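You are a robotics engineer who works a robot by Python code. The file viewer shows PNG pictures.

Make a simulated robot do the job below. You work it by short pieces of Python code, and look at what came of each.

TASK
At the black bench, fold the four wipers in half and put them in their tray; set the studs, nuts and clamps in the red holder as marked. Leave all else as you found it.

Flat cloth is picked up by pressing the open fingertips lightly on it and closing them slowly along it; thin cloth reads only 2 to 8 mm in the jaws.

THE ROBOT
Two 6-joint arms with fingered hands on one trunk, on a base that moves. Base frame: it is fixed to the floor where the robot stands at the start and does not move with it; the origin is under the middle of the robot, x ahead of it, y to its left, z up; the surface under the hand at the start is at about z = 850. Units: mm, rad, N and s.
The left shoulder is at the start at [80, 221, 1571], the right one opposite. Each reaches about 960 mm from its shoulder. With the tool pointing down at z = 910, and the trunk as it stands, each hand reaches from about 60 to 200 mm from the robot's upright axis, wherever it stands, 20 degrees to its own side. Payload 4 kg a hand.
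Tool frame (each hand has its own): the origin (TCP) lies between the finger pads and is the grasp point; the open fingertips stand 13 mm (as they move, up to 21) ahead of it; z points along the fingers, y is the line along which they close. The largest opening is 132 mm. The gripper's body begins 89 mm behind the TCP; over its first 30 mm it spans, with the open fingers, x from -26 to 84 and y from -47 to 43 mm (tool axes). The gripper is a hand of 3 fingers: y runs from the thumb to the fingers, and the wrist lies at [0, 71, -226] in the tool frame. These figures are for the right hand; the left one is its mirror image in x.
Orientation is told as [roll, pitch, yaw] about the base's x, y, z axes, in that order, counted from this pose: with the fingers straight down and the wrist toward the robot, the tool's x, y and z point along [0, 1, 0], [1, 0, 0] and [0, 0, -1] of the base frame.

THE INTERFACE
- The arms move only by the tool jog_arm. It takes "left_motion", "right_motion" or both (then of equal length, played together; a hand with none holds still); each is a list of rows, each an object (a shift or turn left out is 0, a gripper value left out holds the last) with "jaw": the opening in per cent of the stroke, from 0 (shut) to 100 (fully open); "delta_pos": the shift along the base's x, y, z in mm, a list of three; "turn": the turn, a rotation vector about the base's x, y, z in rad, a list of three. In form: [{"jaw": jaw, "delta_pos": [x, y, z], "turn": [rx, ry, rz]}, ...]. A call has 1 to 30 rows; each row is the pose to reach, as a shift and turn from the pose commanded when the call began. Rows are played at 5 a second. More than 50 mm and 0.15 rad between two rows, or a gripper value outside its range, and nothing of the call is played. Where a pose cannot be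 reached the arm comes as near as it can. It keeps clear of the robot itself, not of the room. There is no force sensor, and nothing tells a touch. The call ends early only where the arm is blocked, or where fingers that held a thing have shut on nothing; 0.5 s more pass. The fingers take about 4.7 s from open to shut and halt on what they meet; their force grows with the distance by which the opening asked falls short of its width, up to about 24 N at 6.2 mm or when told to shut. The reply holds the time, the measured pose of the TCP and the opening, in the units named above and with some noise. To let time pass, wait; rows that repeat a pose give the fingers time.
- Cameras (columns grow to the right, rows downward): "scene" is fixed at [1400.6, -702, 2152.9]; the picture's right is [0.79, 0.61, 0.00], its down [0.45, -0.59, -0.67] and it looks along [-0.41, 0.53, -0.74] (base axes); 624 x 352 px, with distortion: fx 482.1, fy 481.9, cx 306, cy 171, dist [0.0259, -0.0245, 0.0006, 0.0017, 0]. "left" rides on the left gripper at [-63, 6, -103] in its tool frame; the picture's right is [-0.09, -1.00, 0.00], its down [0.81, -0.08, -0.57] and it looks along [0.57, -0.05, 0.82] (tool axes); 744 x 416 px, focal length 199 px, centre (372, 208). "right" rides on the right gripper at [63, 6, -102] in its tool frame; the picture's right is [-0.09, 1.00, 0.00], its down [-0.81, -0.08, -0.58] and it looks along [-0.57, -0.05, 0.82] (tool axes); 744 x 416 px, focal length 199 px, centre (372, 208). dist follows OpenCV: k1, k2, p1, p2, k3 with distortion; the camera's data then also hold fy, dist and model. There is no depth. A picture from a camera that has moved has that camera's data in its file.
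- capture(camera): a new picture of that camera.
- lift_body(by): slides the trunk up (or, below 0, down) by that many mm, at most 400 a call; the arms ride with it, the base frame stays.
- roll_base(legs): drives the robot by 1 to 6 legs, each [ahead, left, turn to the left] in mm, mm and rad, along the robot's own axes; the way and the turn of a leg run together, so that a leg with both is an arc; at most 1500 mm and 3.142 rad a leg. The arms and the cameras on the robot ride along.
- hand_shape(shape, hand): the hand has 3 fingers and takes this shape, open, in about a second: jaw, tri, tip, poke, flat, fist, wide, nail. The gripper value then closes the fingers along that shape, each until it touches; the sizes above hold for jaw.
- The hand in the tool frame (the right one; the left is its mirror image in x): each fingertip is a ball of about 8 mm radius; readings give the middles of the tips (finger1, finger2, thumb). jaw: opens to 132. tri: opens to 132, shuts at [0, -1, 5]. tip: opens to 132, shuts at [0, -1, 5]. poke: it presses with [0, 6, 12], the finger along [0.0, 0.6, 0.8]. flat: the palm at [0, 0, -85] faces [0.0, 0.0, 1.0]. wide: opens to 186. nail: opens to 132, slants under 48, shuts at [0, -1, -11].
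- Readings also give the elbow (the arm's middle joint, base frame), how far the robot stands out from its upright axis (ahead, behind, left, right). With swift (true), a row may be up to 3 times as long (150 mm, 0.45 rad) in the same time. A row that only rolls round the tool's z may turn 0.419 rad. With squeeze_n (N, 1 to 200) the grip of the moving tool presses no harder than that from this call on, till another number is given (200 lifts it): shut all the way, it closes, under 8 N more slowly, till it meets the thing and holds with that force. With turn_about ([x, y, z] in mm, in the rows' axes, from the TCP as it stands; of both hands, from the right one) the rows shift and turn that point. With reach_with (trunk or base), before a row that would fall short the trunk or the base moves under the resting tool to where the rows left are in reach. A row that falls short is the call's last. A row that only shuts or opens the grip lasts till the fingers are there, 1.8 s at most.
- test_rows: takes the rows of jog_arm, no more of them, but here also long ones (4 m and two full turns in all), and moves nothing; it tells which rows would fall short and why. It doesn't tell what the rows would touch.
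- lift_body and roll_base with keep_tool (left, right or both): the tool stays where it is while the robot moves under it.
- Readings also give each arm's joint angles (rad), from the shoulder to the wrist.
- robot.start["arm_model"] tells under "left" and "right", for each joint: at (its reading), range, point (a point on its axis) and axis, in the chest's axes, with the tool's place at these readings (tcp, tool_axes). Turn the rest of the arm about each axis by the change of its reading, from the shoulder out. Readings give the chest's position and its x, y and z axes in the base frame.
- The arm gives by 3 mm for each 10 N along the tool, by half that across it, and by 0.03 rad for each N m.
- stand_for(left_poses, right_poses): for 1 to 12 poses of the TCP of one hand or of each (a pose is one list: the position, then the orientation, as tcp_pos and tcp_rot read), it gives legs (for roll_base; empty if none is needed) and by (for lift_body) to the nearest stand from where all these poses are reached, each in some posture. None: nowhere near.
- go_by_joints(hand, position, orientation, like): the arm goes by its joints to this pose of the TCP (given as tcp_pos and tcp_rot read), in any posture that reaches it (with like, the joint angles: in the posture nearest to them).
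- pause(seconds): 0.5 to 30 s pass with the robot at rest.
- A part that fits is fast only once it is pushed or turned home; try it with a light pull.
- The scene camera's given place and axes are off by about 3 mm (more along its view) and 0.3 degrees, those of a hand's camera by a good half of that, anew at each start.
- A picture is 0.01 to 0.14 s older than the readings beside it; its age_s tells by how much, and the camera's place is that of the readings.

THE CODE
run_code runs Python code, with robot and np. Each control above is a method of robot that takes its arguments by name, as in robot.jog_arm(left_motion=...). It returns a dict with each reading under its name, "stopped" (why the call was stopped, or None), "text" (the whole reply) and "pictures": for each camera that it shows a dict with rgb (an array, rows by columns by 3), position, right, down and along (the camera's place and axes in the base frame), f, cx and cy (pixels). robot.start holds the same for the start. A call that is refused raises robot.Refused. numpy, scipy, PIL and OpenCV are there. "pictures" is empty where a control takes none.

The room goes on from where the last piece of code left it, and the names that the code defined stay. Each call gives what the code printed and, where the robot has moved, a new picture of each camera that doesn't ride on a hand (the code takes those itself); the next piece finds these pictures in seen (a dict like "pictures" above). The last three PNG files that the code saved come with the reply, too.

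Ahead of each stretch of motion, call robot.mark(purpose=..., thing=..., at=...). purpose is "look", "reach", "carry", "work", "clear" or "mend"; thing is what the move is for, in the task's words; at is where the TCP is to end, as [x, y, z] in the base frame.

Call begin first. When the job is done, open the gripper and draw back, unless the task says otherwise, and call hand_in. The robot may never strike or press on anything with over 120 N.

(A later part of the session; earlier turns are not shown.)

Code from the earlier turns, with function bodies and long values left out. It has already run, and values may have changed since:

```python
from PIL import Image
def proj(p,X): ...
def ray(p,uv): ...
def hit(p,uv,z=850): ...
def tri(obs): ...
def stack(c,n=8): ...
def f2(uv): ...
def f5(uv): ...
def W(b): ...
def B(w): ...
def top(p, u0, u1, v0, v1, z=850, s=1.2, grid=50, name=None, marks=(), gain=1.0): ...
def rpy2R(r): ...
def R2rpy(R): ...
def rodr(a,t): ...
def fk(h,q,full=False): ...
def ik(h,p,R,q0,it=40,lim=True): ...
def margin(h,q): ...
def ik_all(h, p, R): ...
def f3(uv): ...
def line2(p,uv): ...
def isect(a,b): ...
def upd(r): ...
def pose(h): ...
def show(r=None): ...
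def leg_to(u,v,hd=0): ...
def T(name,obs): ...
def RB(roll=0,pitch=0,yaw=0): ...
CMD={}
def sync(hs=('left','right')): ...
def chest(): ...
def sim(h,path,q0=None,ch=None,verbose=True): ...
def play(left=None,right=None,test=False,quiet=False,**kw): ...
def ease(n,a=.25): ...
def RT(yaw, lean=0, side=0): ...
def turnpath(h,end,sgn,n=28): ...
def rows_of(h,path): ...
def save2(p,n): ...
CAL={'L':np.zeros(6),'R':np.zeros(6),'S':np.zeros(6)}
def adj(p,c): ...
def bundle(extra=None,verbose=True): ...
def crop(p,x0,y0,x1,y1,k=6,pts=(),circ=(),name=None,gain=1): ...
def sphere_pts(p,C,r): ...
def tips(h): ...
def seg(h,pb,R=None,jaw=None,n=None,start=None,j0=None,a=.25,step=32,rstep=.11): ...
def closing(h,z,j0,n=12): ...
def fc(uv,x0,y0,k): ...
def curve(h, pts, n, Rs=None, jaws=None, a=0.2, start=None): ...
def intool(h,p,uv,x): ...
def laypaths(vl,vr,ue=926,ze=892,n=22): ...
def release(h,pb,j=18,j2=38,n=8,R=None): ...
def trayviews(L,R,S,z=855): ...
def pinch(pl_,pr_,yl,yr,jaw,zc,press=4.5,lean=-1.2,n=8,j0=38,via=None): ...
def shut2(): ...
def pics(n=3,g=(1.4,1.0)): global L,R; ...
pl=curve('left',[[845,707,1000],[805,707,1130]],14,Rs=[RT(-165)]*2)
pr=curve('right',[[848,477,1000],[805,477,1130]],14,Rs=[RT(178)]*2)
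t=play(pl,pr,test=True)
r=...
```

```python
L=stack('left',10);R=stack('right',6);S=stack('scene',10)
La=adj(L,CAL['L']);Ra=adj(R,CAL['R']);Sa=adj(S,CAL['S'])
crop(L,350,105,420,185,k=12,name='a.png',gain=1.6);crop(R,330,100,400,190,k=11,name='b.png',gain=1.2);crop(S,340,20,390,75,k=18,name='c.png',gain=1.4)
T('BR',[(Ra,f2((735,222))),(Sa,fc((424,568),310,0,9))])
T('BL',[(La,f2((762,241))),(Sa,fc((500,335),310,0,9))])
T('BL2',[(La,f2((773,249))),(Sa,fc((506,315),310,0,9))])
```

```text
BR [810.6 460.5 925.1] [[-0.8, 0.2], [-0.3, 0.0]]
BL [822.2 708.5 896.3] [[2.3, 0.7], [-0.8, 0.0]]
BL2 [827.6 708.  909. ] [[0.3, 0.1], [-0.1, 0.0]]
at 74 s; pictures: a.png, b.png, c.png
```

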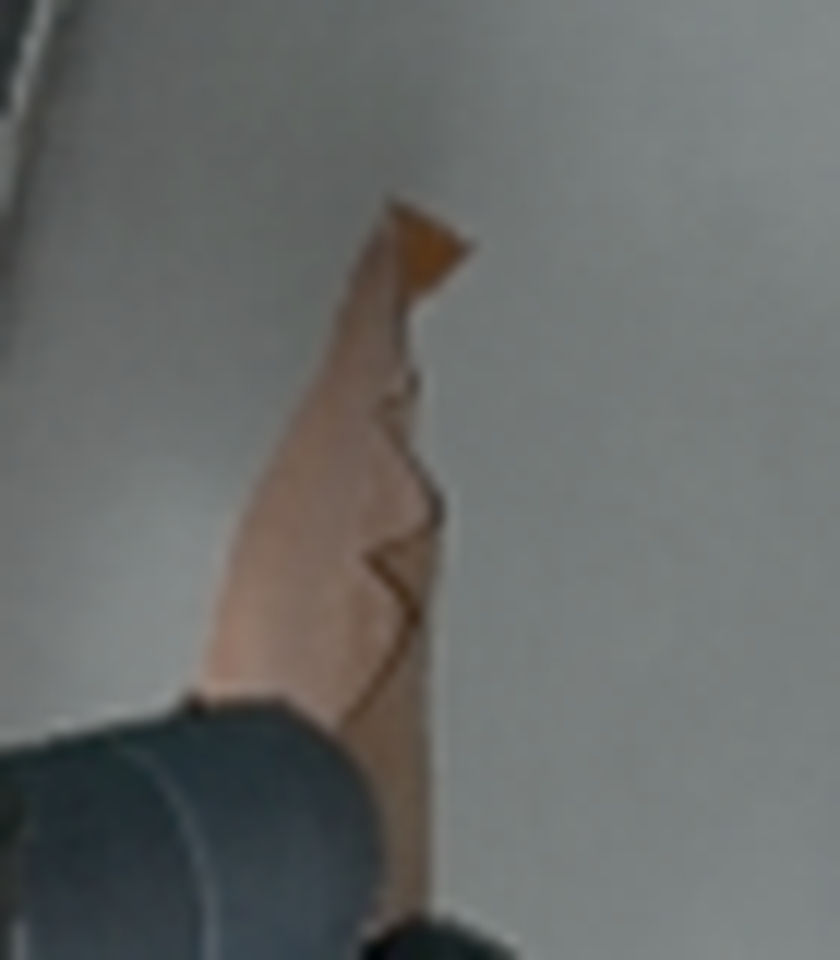

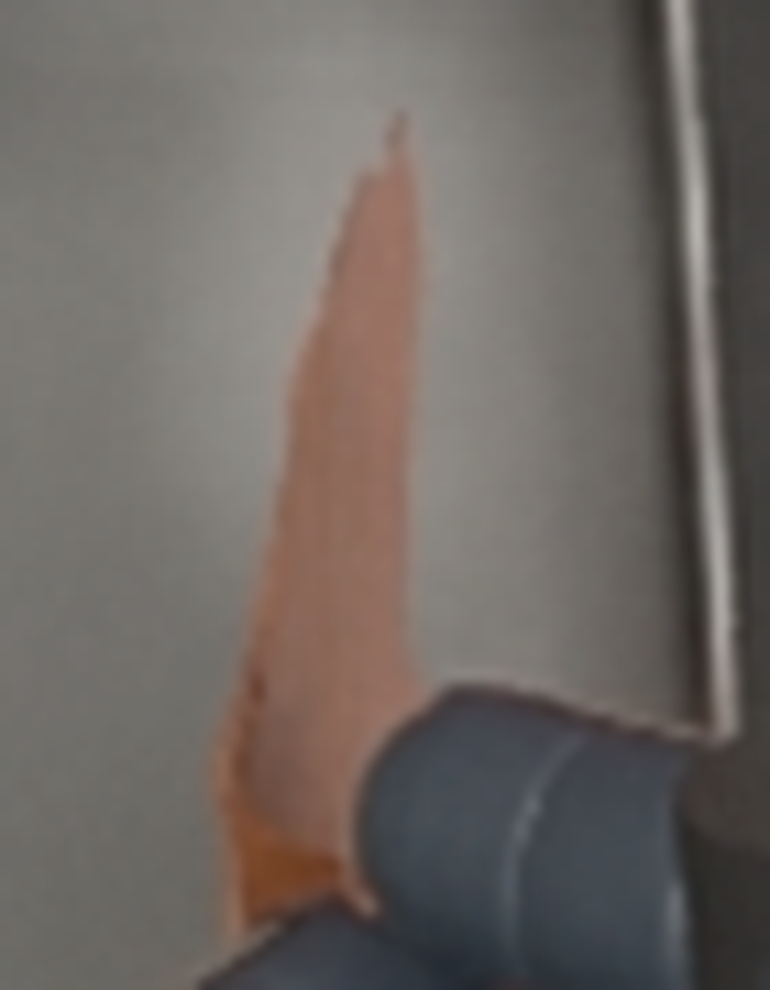

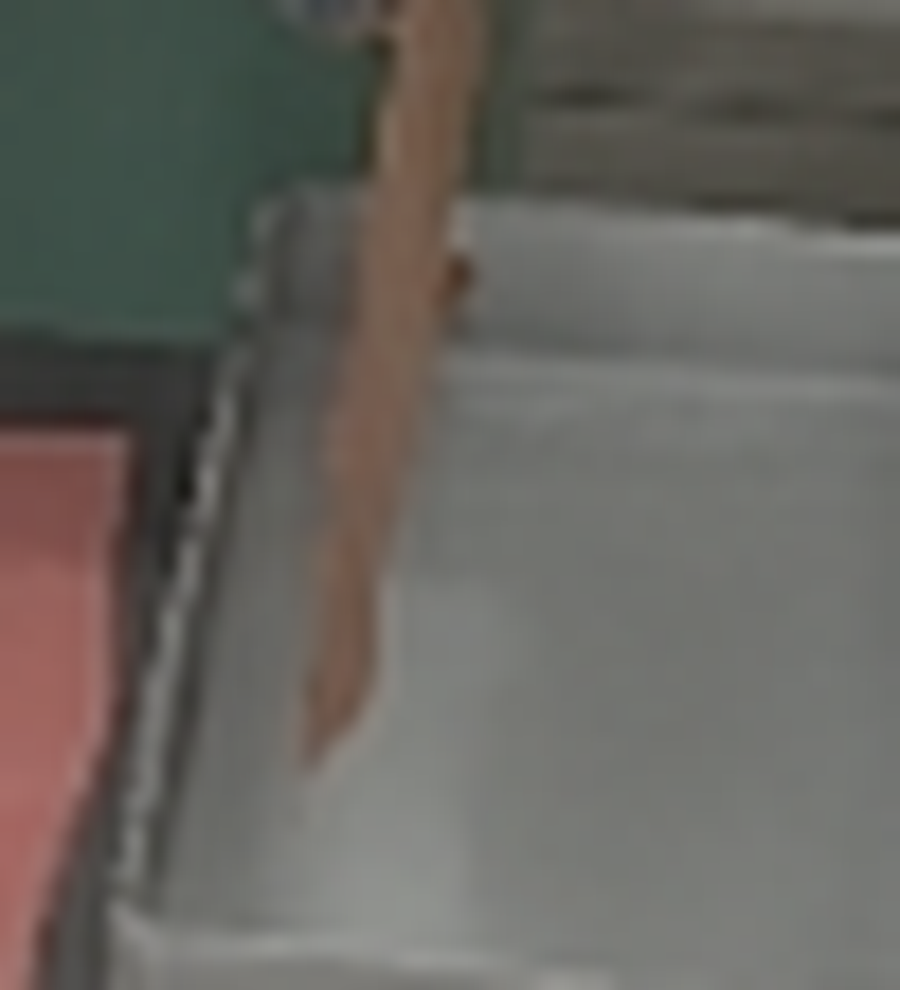

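```python
robot.mark(purpose='mend',thing='orange wiper',at=W([845,477,872]).tolist())
way=[(792,1100),(802,1072),(848,1056),(900,1005),(942,962)]
pl=curve('left',[[u,707,z] for u,z in way],22,Rs=[RT(-165)]*5);pr=curve('right',[[u,477,z] for u,z in way],22,Rs=[RT(178)]*5)
sim('left',pl);sim('right',pr)
t=play(pl,pr,test=True)
if 'short' not in t['text']:
    r=play(pl,pr); pics(3); S=stack('scene',4); trayviews(L,R,S,z=854)
```

```text
left err 0.0000 maxstep 0.06 margins [1.81, 1.43, 0.65, 2.65, 0.19, 0.06] end [-0.04, 0.74, 1.09, -0.21, -1.16, -2.82] min|j6| 1.16
right err 0.0000 maxstep 0.07 margins [1.45, 1.31, 0.81, 2.58, 0.25, 0.15] end [-0.32, 0.86, 0.87, -0.26, -1.07, -2.74] min|j6| 1.07
every row is in reach
left fingertips at the last pose, as now bent (base frame): [[493.0, 1070.0, 958.0], [510.0, 1053.0, 958.0], [509.0, 1068.0, 959.0]]
right fingertips at the last pose, as now bent (base frame): [[614.0, 850.0, 956.0], [604.0, 872.0, 958.0], [617.0, 865.0, 959.0]]
t 78.8 stopped None
  left [943.2 705.9 962.4] rpy [   0.    -0.1 -165.3] open 0.0 q [-0.04, 0.73, 1.12, -0.21, -1.18, -2.82]
  right [942.3 477.2 961.8] rpy [  0.2  -0.1 178.1] open 0.0 q [-0.32, 0.84, 0.91, -0.26, -1.1, -2.75]
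  base [175.2 497.6] hd -0.18 chest [ 179.   497.7 1388.6]
at 79 s; pictures: scene, l.png, r.png, t.png
```

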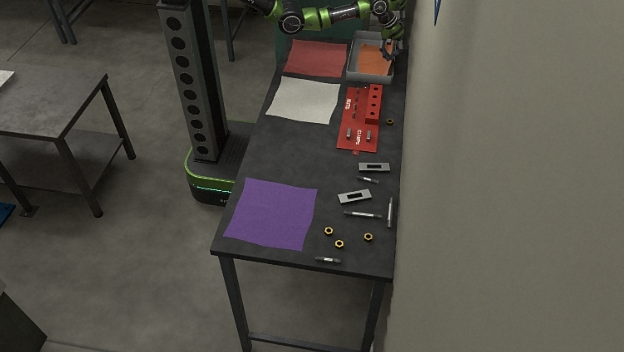

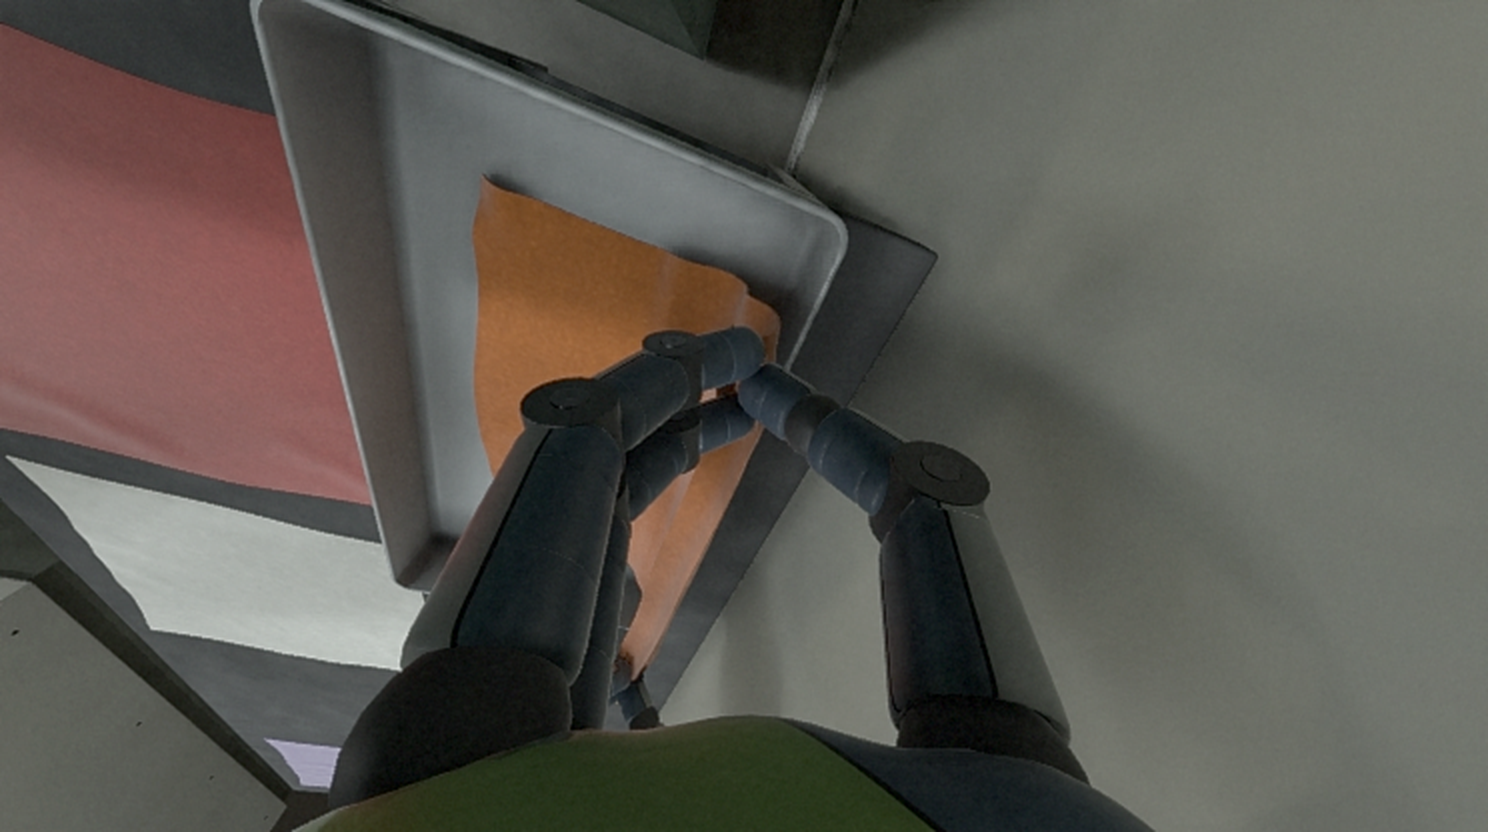

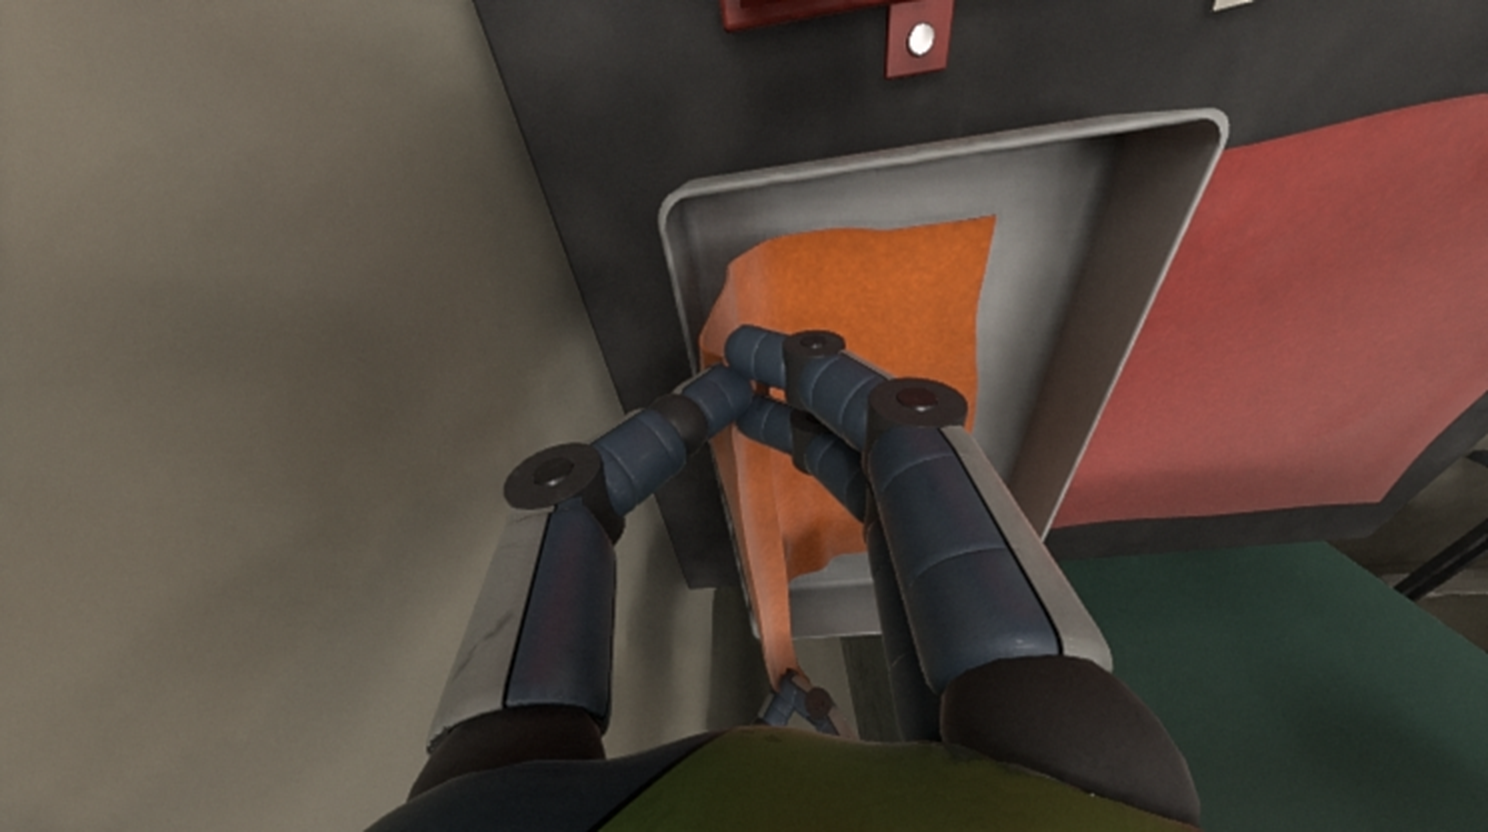

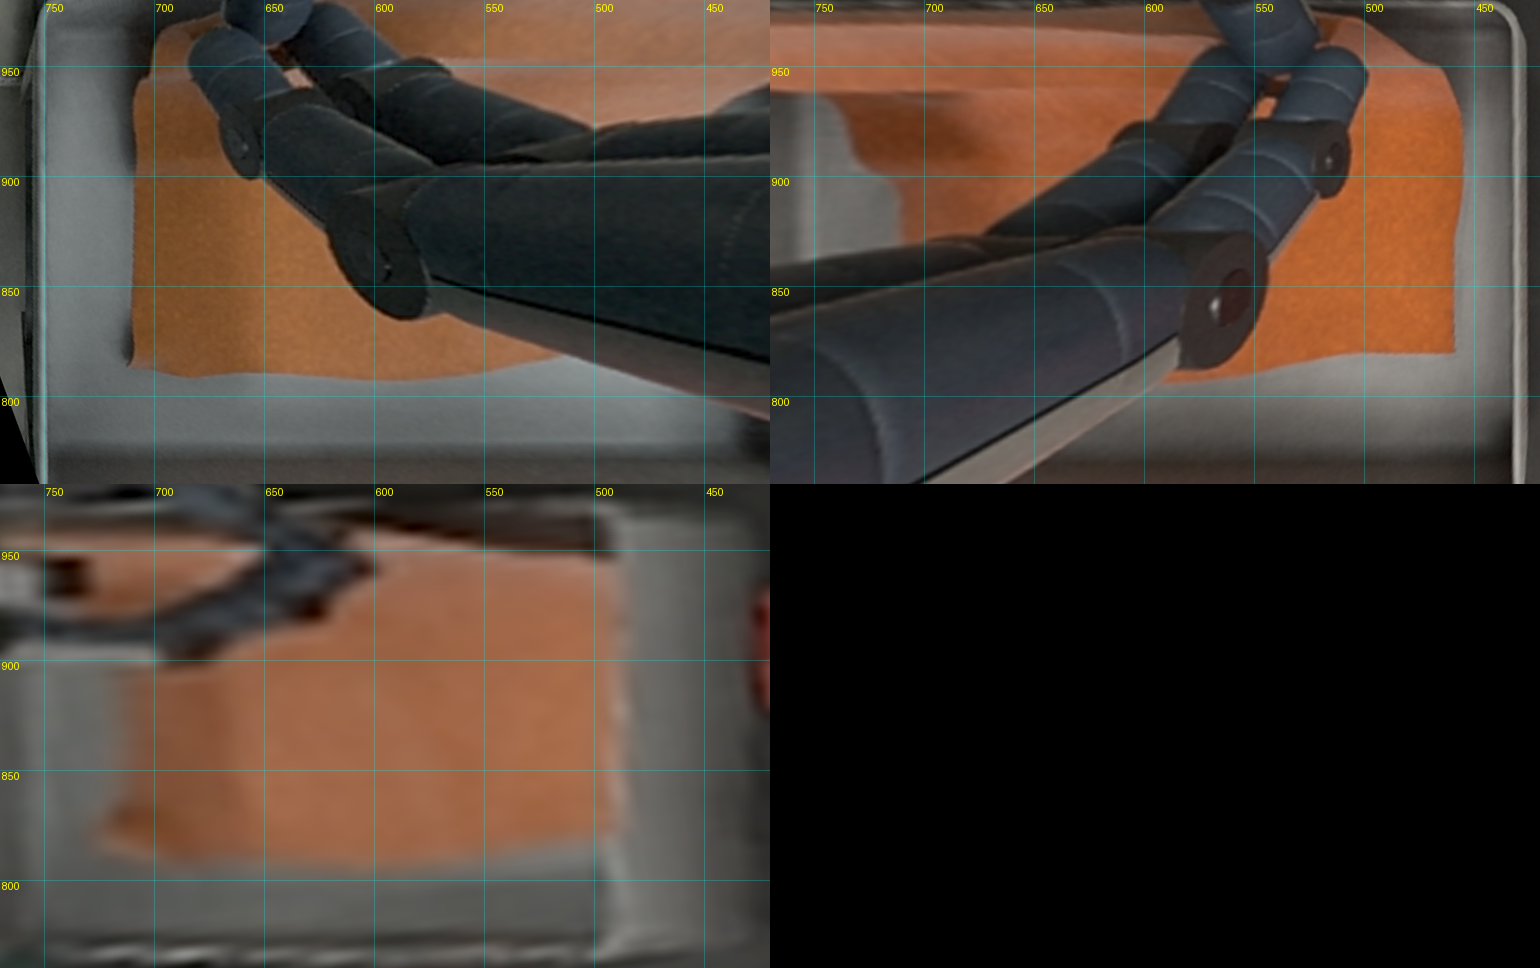

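```python
robot.mark(purpose='work',thing='orange wiper',at=W([853,472,876]).tolist())
pl=curve('left',[[912,705,954],[878,702,931],[856,700,902],[847,700,876]],13);pr=curve('right',[[914,476,954],[882,474,931],[861,472,902],[853,472,876]],13)
r=play(pl,pr,quiet=True)
robot.mark(purpose='clear',thing='orange wiper',at=W([760,477,965]).tolist())
def release2(h,pts,j=18,j2=18,n=9,Rs=None):
    p,R_=CMD[h]
    return [(p,R_,j)]+curve(h,pts,n,Rs=Rs,jaws=list(np.linspace(j,j2,len(pts)+1)))
r=play(release2('left',[[844,700,930],[815,696,975]],n=7),release2('right',[[850,472,930],[815,476,975]],n=7))
pics(4); S=stack('scene',4); trayviews(L,R,S,z=855)
```

```text
t 84.8 stopped None
  left [815.3 694.9 974.5] rpy [   0.     0.  -165.3] open 23.8 q [-0.08, 0.39, 1.72, -0.22, -1.45, -2.85]
  right [815.2 475.7 975.3] rpy [  0.2   0.  178.1] open 24.5 q [-0.4, 0.49, 1.57, -0.28, -1.41, -2.76]
  base [175.2 497.6] hd -0.18 chest [ 177.7  497.6 1388.6]
at 85 s; pictures: scene, l.png, r.png, t.png
```

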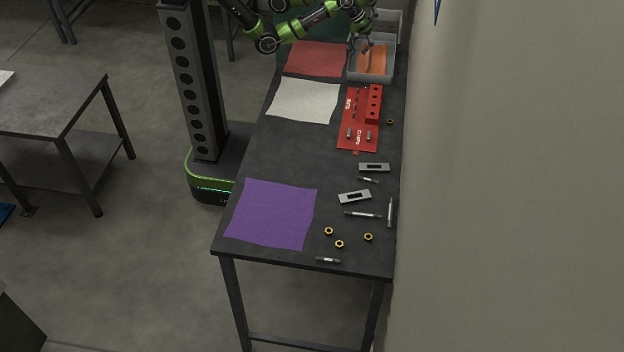

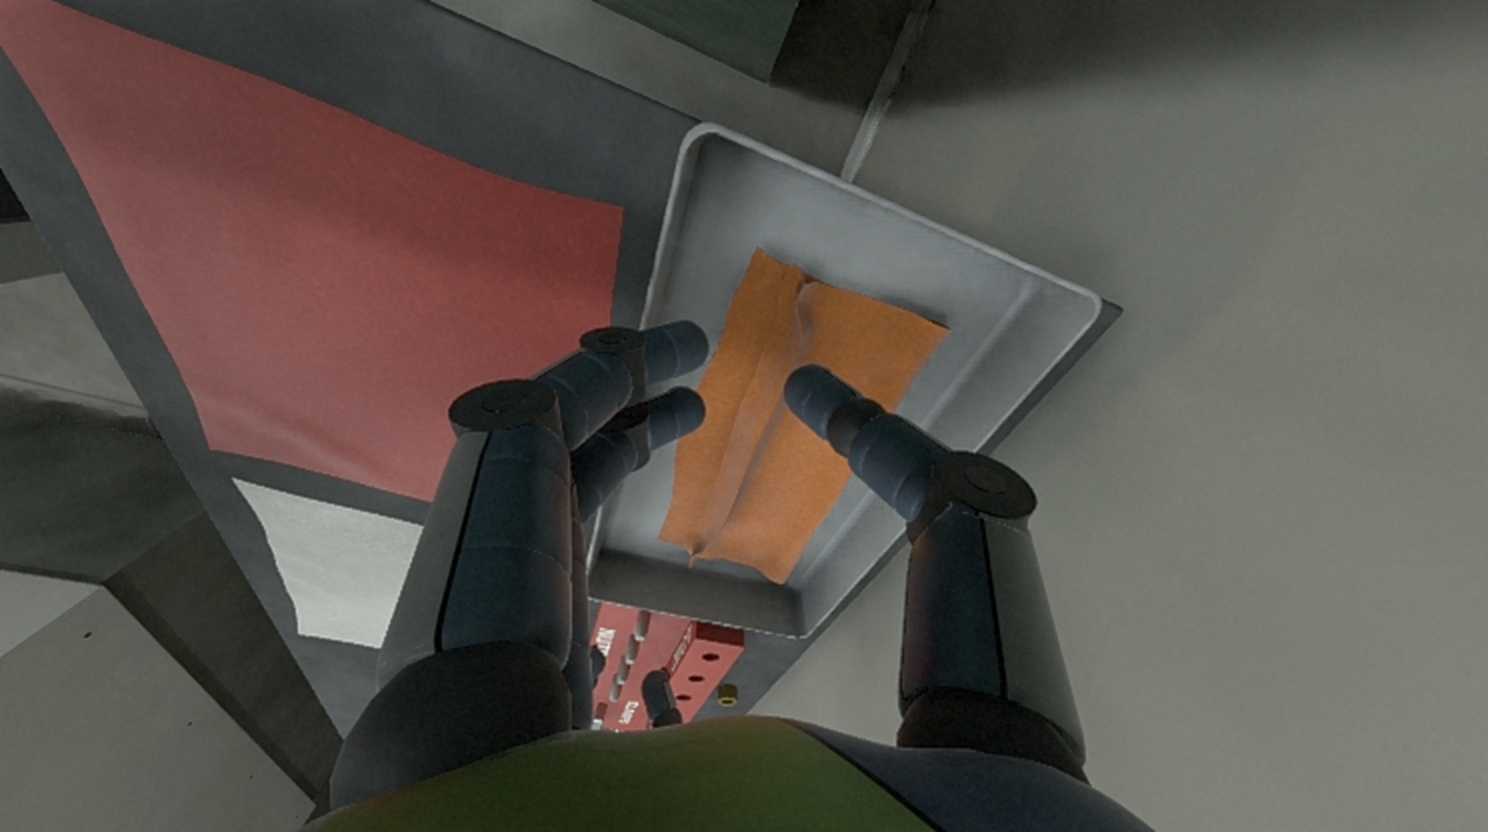

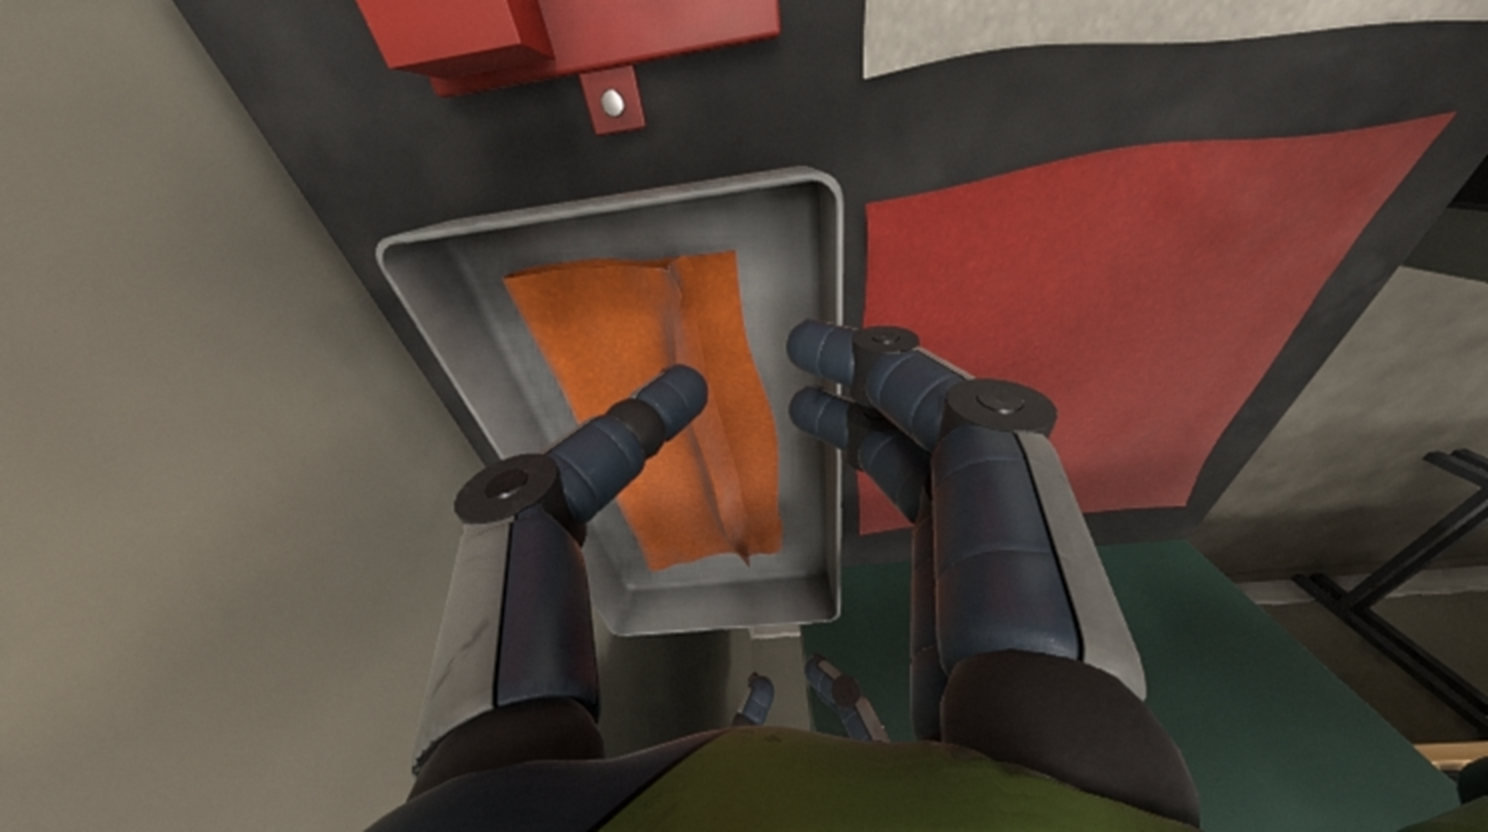

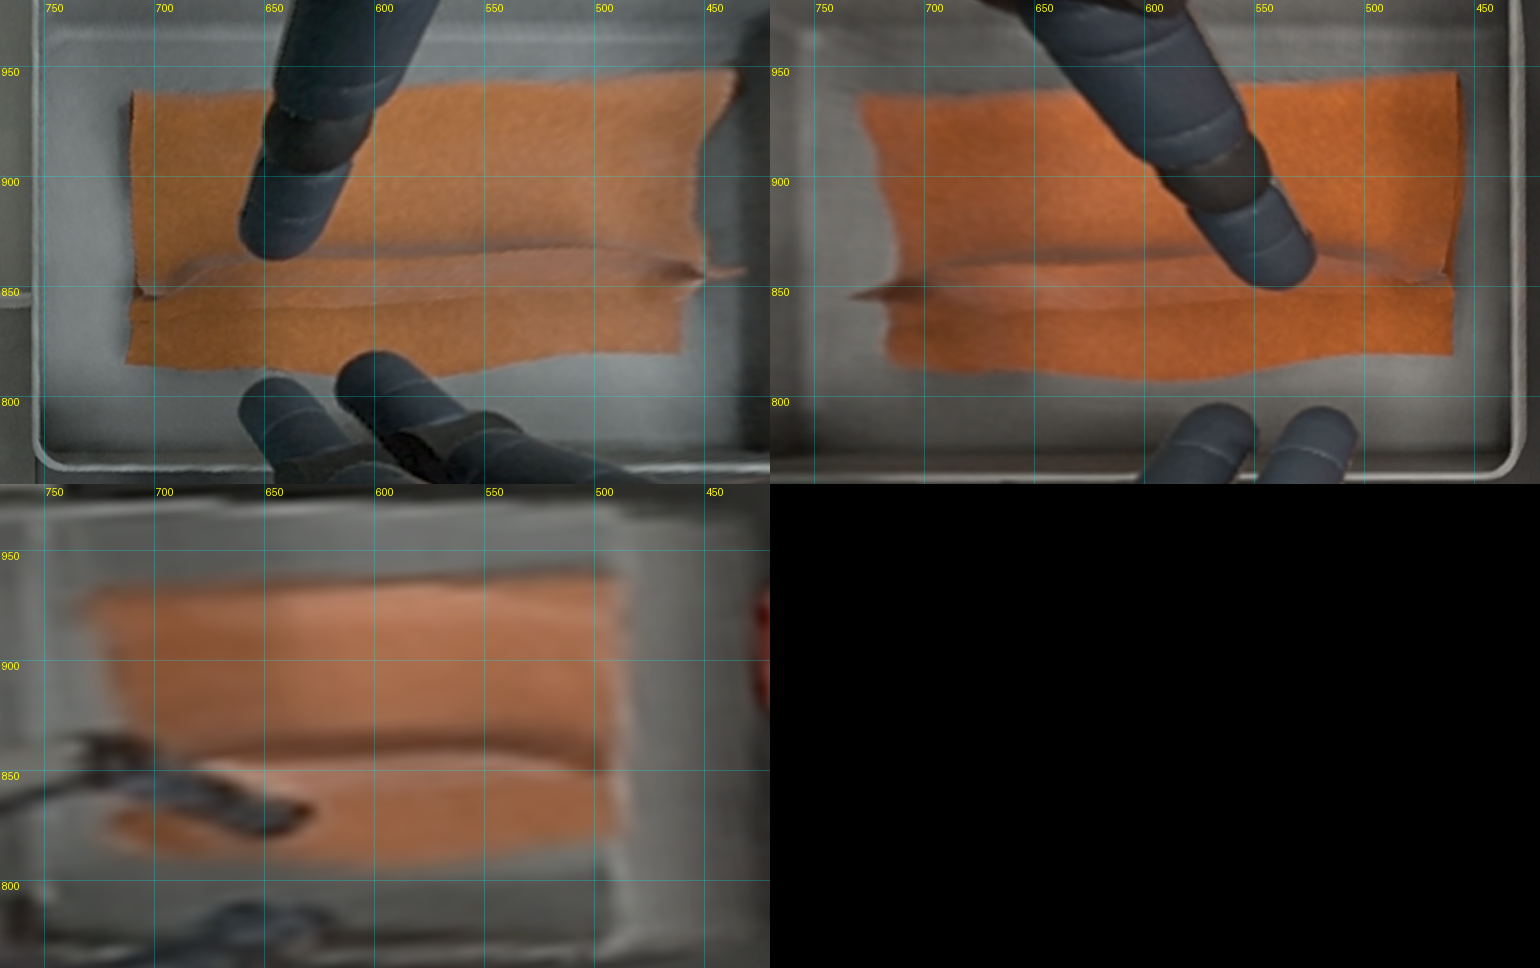

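```python
robot.mark(purpose='work',thing='orange wiper',at=W([874,486,871]).tolist())
Rl=RT(-167,8);Rr=RT(180,8)
pl=curve('left',[[885,692,915],[896,692,877]],9,Rs=[Rl]*2)+[(W([896,692,z]),Rl,None) for z in(872.5,870.3)]
pr=curve('right',[[890,484,915],[902,484,877]],9,Rs=[Rr]*2)+[(W([902,484,z]),Rr,None) for z in(872.5,870.3)]
sim('left',pl);sim('right',pr)
r=play(pl,pr)
pl=seg('left',[875,692,870.3],n=6);pr=seg('right',[875,484,870.3],n=6)
pl+=curve('left',[[872,692,900],[830,694,960]],7,Rs=[Rl,RT(-167)],start=pl[-1][:2]);pr+=curve('right',[[872,484,900],[830,478,960]],7,Rs=[Rr,RT(180)],start=pr[-1][:2])
r=play(pl,pr)
pics(4); S=stack('scene',4); trayviews(L,R,S,z=855)
```

```text
left err 0.0000 maxstep 0.07 margins [1.79, 1.56, 0.89, 2.61, 0.6, 0.16] end [-0.07, 0.46, 1.26, -0.25, -0.92, -2.76] min|j6| 0.92
right err 0.0000 maxstep 0.07 margins [1.48, 1.56, 0.99, 2.51, 0.64, 0.24] end [-0.37, 0.6, 1.03, -0.36, -0.86, -2.65] min|j6| 0.86
t 87.5 stopped None
  left [896.2 691.1 872.6] rpy [   1.7    7.8 -167.1] open 23.8 q [-0.08, 0.45, 1.29, -0.25, -0.94, -2.76]
  right [901.9 484.  872.3] rpy [ -0.1   7.9 179.9] open 24.5 q [-0.37, 0.59, 1.06, -0.35, -0.88, -2.66]
  base [175.1 497.7] hd -0.18 chest [ 176.4  497.5 1388.7]
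t 90.8 stopped None
  left [830.3 692.8 959.5] rpy [   0.1    0.1 -167.2] open 23.5 q [-0.08, 0.41, 1.65, -0.2, -1.38, -2.87]
  right [830.1 478.1 960.6] rpy [   0.2    0.  -180. ] open 24.5 q [-0.39, 0.51, 1.49, -0.25, -1.35, -2.79]
  base [175.2 497.6] hd -0.18 chest [ 177.6  497.6 1388.6]
at 91 s; pictures: scene, l.png, r.png, t.png
```

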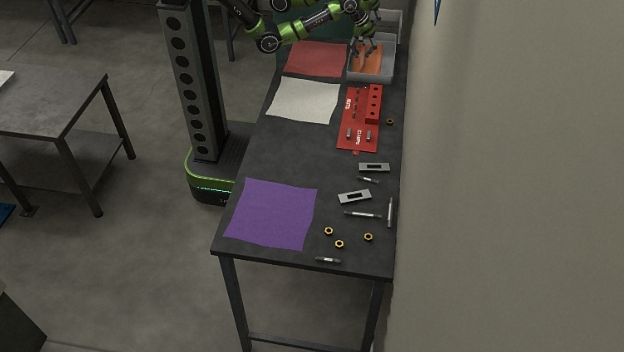

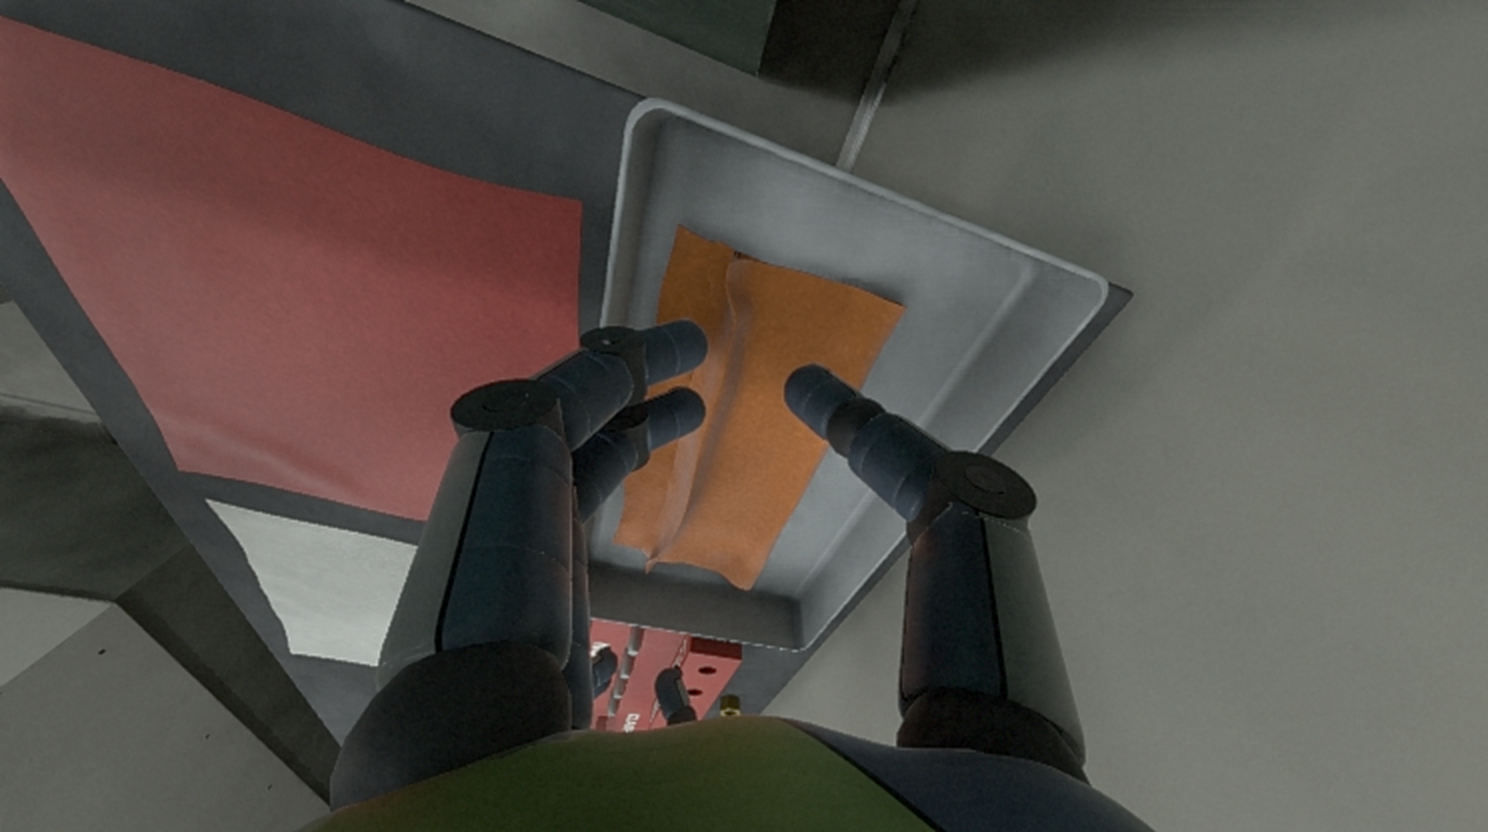

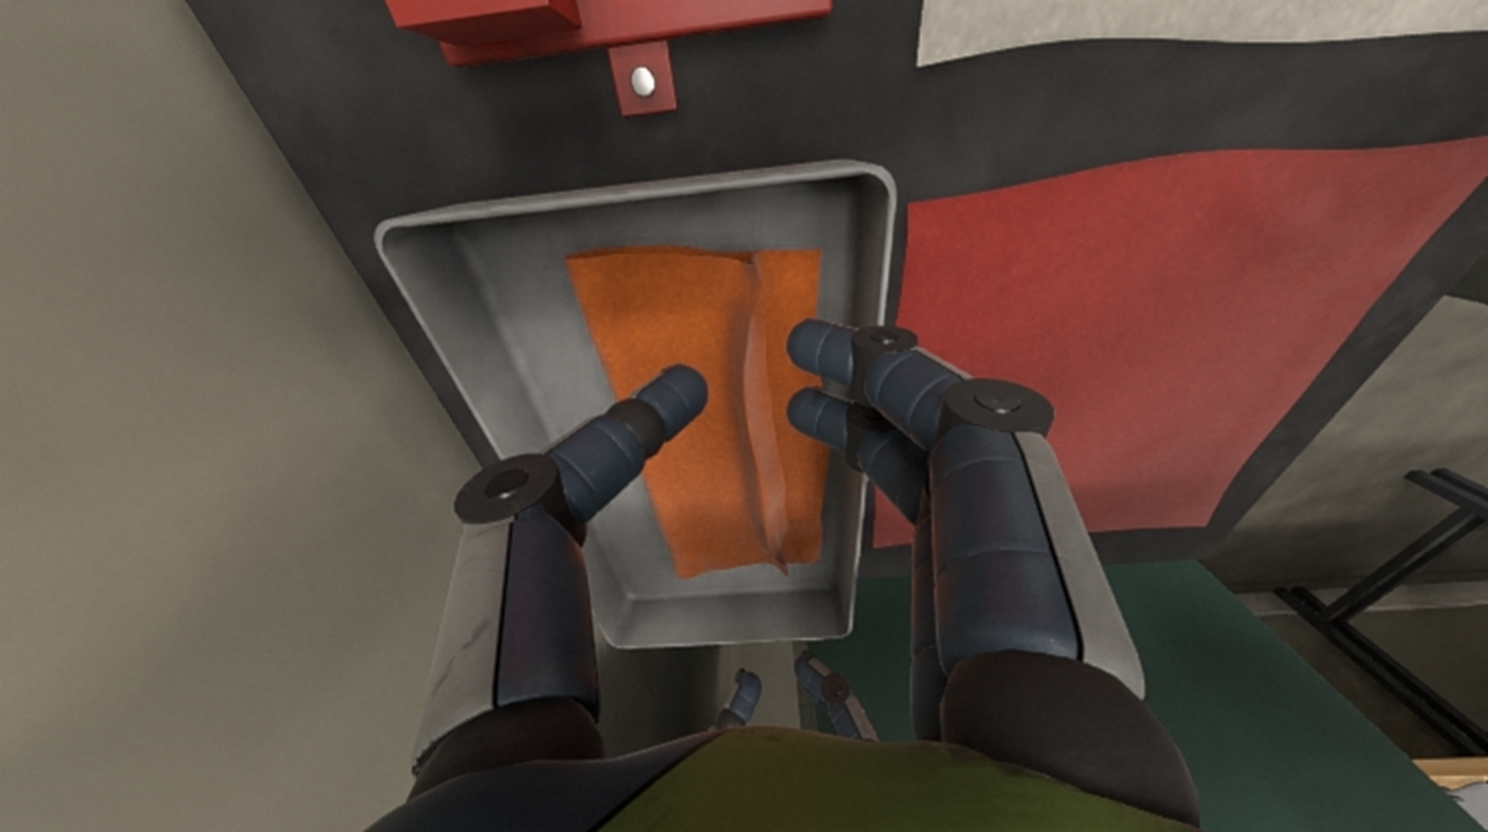

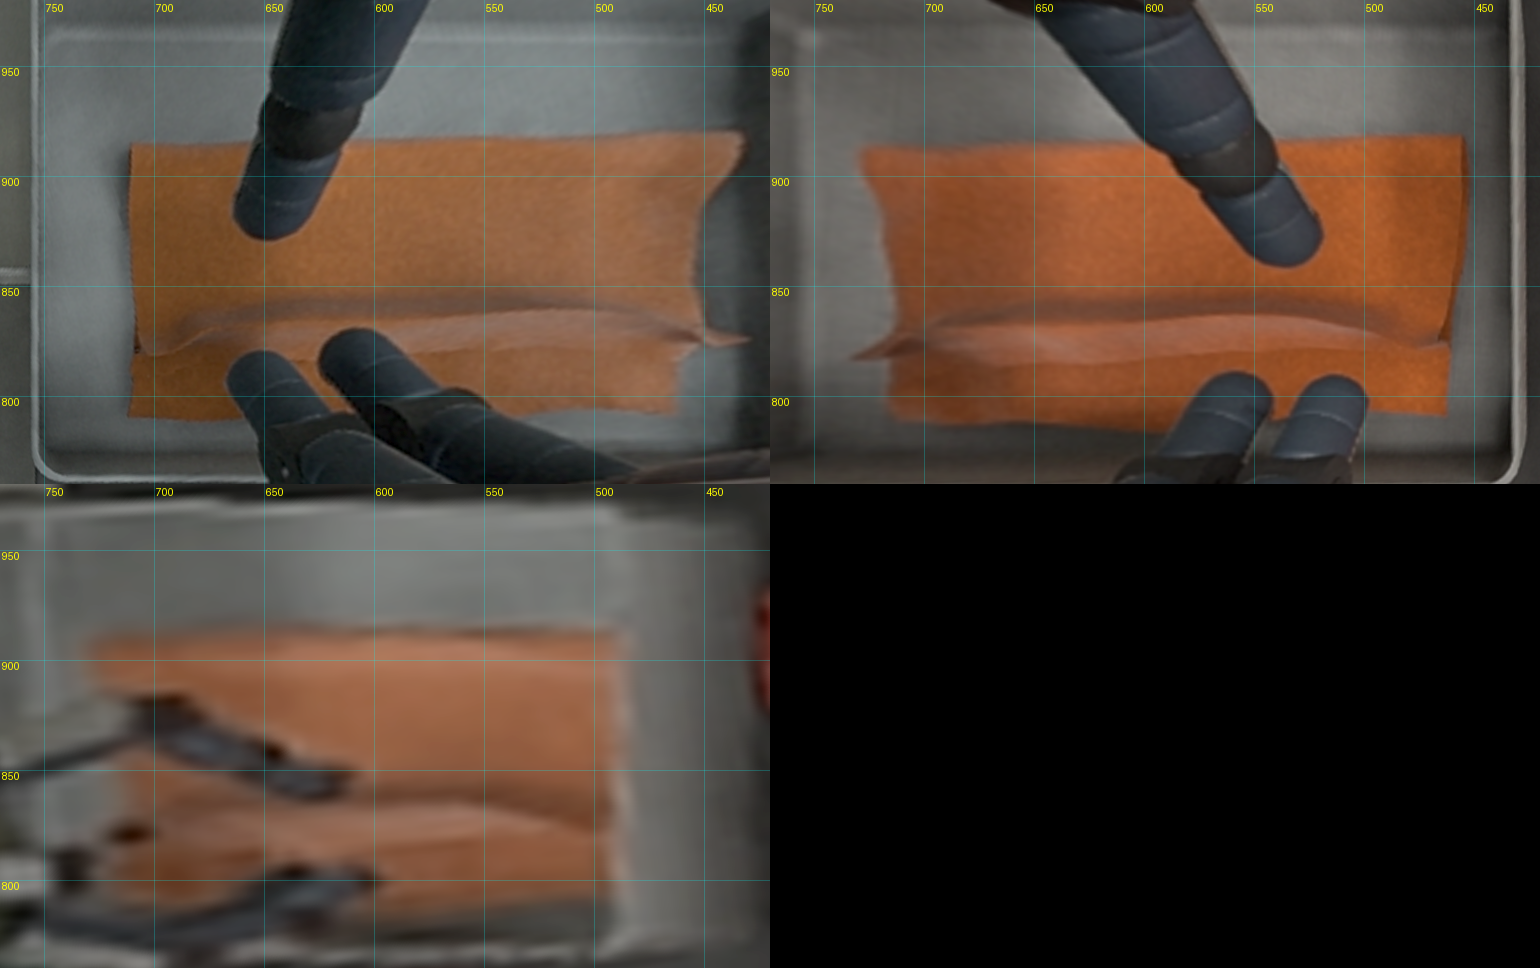

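```python
L=stack('left',12);R=stack('right',12);La=adj(L,CAL['L']);Ra=adj(R,CAL['R'])
I=Image.new('RGB',(1600,1400))
I.paste(crop(L,330,105,410,175,k=10,gain=1.7),(0,0));I.paste(crop(R,345,110,425,180,k=10,gain=1.3),(800,0))
I.paste(crop(R,360,245,420,298,k=13,gain=1.3),(0,700));I.paste(crop(L,295,245,355,298,k=13,gain=1.7),(800,700)); I.save('a.png')
T('Lspike',[(La,f2((738,258))),(Ra,f2((786,575)))])
T('Rspike',[(La,f2((647,573))),(Ra,f2((757,256)))])
```

```text
Lspike [819.6 709.5 870. ] [[-1.7, -0.5], [-1.0, 0.1]]
Rspike [823.7 459.  873.4] [[-0.7, -0.1], [-1.3, 0.2]]
at 91 s; pictures: a.png
```

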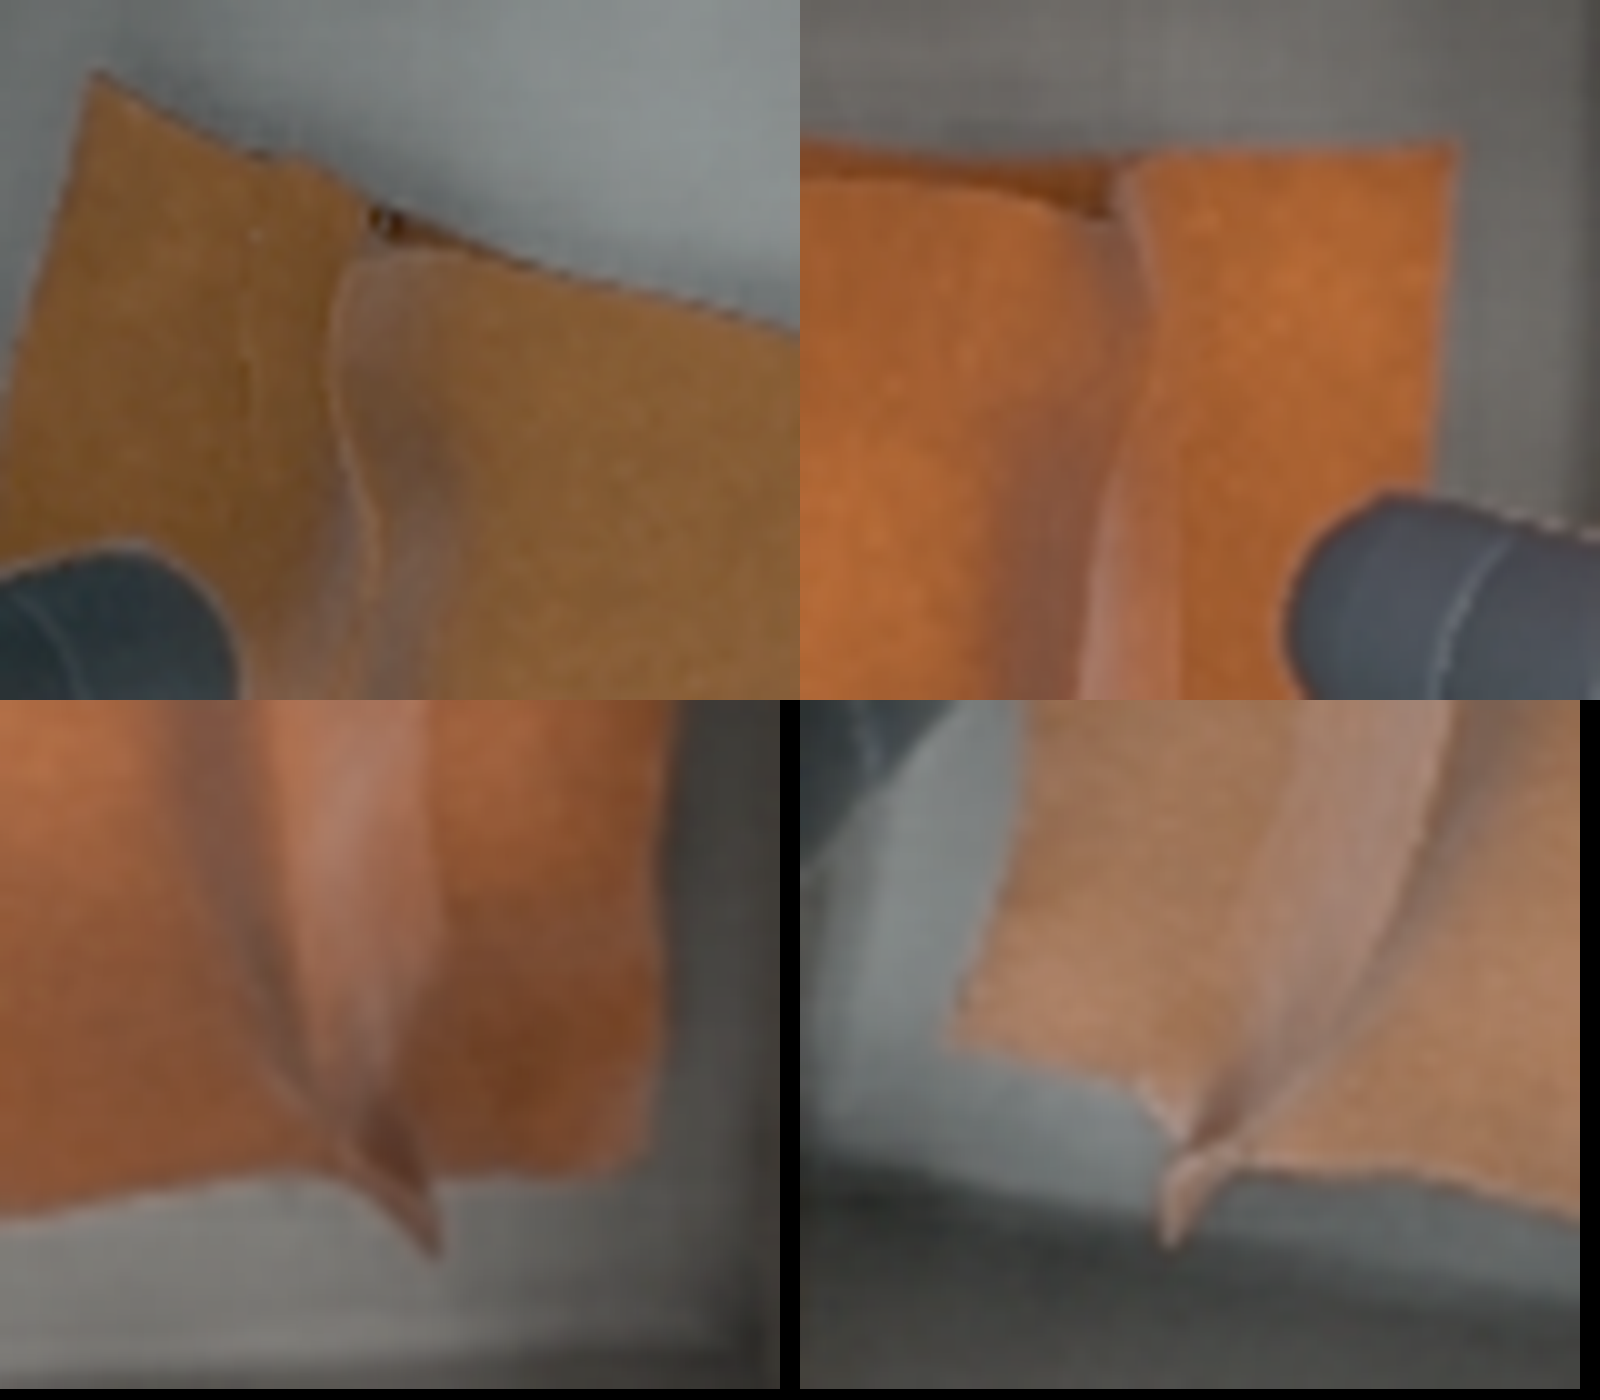

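```python
robot.mark(purpose='mend',thing='orange wiper',at=W([824,473,872]).tolist())
pl=curve('left',[[822,699,900],[820.5,699,871.5]],8,Rs=[RT(-168,-3)]*2,jaws=[18,13,13]);pr=curve('right',[[825,473,900],[824.5,473,871.5]],8,Rs=[RT(180,-3)]*2,jaws=[18,13,13])
ql=curve('left',[[818,699,893],[807,699,888],[804,699,874]],9,Rs=[RT(-168,-16),RT(-168,-27),RT(-168,-28)],start=pl[-1][:2])
qr=curve('right',[[820,473,893],[807,473,888],[802,473,874]],9,Rs=[RT(180,-16),RT(180,-27),RT(180,-28)],start=pr[-1][:2])
_,e1=sim('left',pl+ql);_,e2=sim('right',pr+qr)
t=play(pl+ql,pr+qr,test=True)
if 'short' not in t['text']:
    play(pl,pr); shut2(); pics(2)
```

```text
left err 0.0001 maxstep 0.11 margins [1.8, 1.52, 0.95, 2.67, 0.5, 0.09] end [-0.05, 0.63, 1.04, -0.14, -1.48, -2.91] min|j6| 1.20
right err 0.0000 maxstep 0.12 margins [1.49, 1.41, 0.79, 2.62, 0.6, 0.19] end [-0.32, 0.75, 0.83, -0.07, -1.38, -2.81] min|j6| 1.15
every row is in reach
left fingertips at the last pose, as now bent (base frame): [[363.0, 989.0, 879.0], [378.0, 971.0, 877.0], [398.0, 1004.0, 861.0]]
right fingertips at the last pose, as now bent (base frame): [[477.0, 773.0, 878.0], [467.0, 795.0, 879.0], [504.0, 801.0, 861.0]]
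t 93.0 stopped None
  left [821.5 698.1 872.4] rpy [  -0.7   -3.  -168.2] open 19.0 q [-0.06, 0.36, 1.47, -0.18, -1.21, -2.86]
  right [824.6 473.1 872.3] rpy [  0.2  -3.  179.9] open 15.6 q [-0.37, 0.47, 1.3, -0.24, -1.17, -2.74]
  base [175.2 497.6] hd -0.18 chest [ 177.6  497.5 1388.6]
t 95.1 stopped None
  left [820.7 697.8 872.7] rpy [  -0.7   -2.9 -168.2] open 0.0 q [-0.06, 0.36, 1.48, -0.19, -1.21, -2.86]
  right [824.4 473.3 872.6] rpy [   0.2   -2.9 -180. ] open 0.0 q [-0.37, 0.47, 1.3, -0.24, -1.17, -2.74]
  base [175.2 497.6] hd -0.18 chest [ 176.9  497.4 1388.6]
[[-12.1, 3.5, 6.6], [12.3, 4.3, 6.1], [-0.2, -6.9, 4.5]] [[12.4, 5.3, 5.6], [-12.3, 5.4, 4.6], [0.0, -6.6, 3.9]]
at 95 s; pictures: scene, l.png, r.png
```

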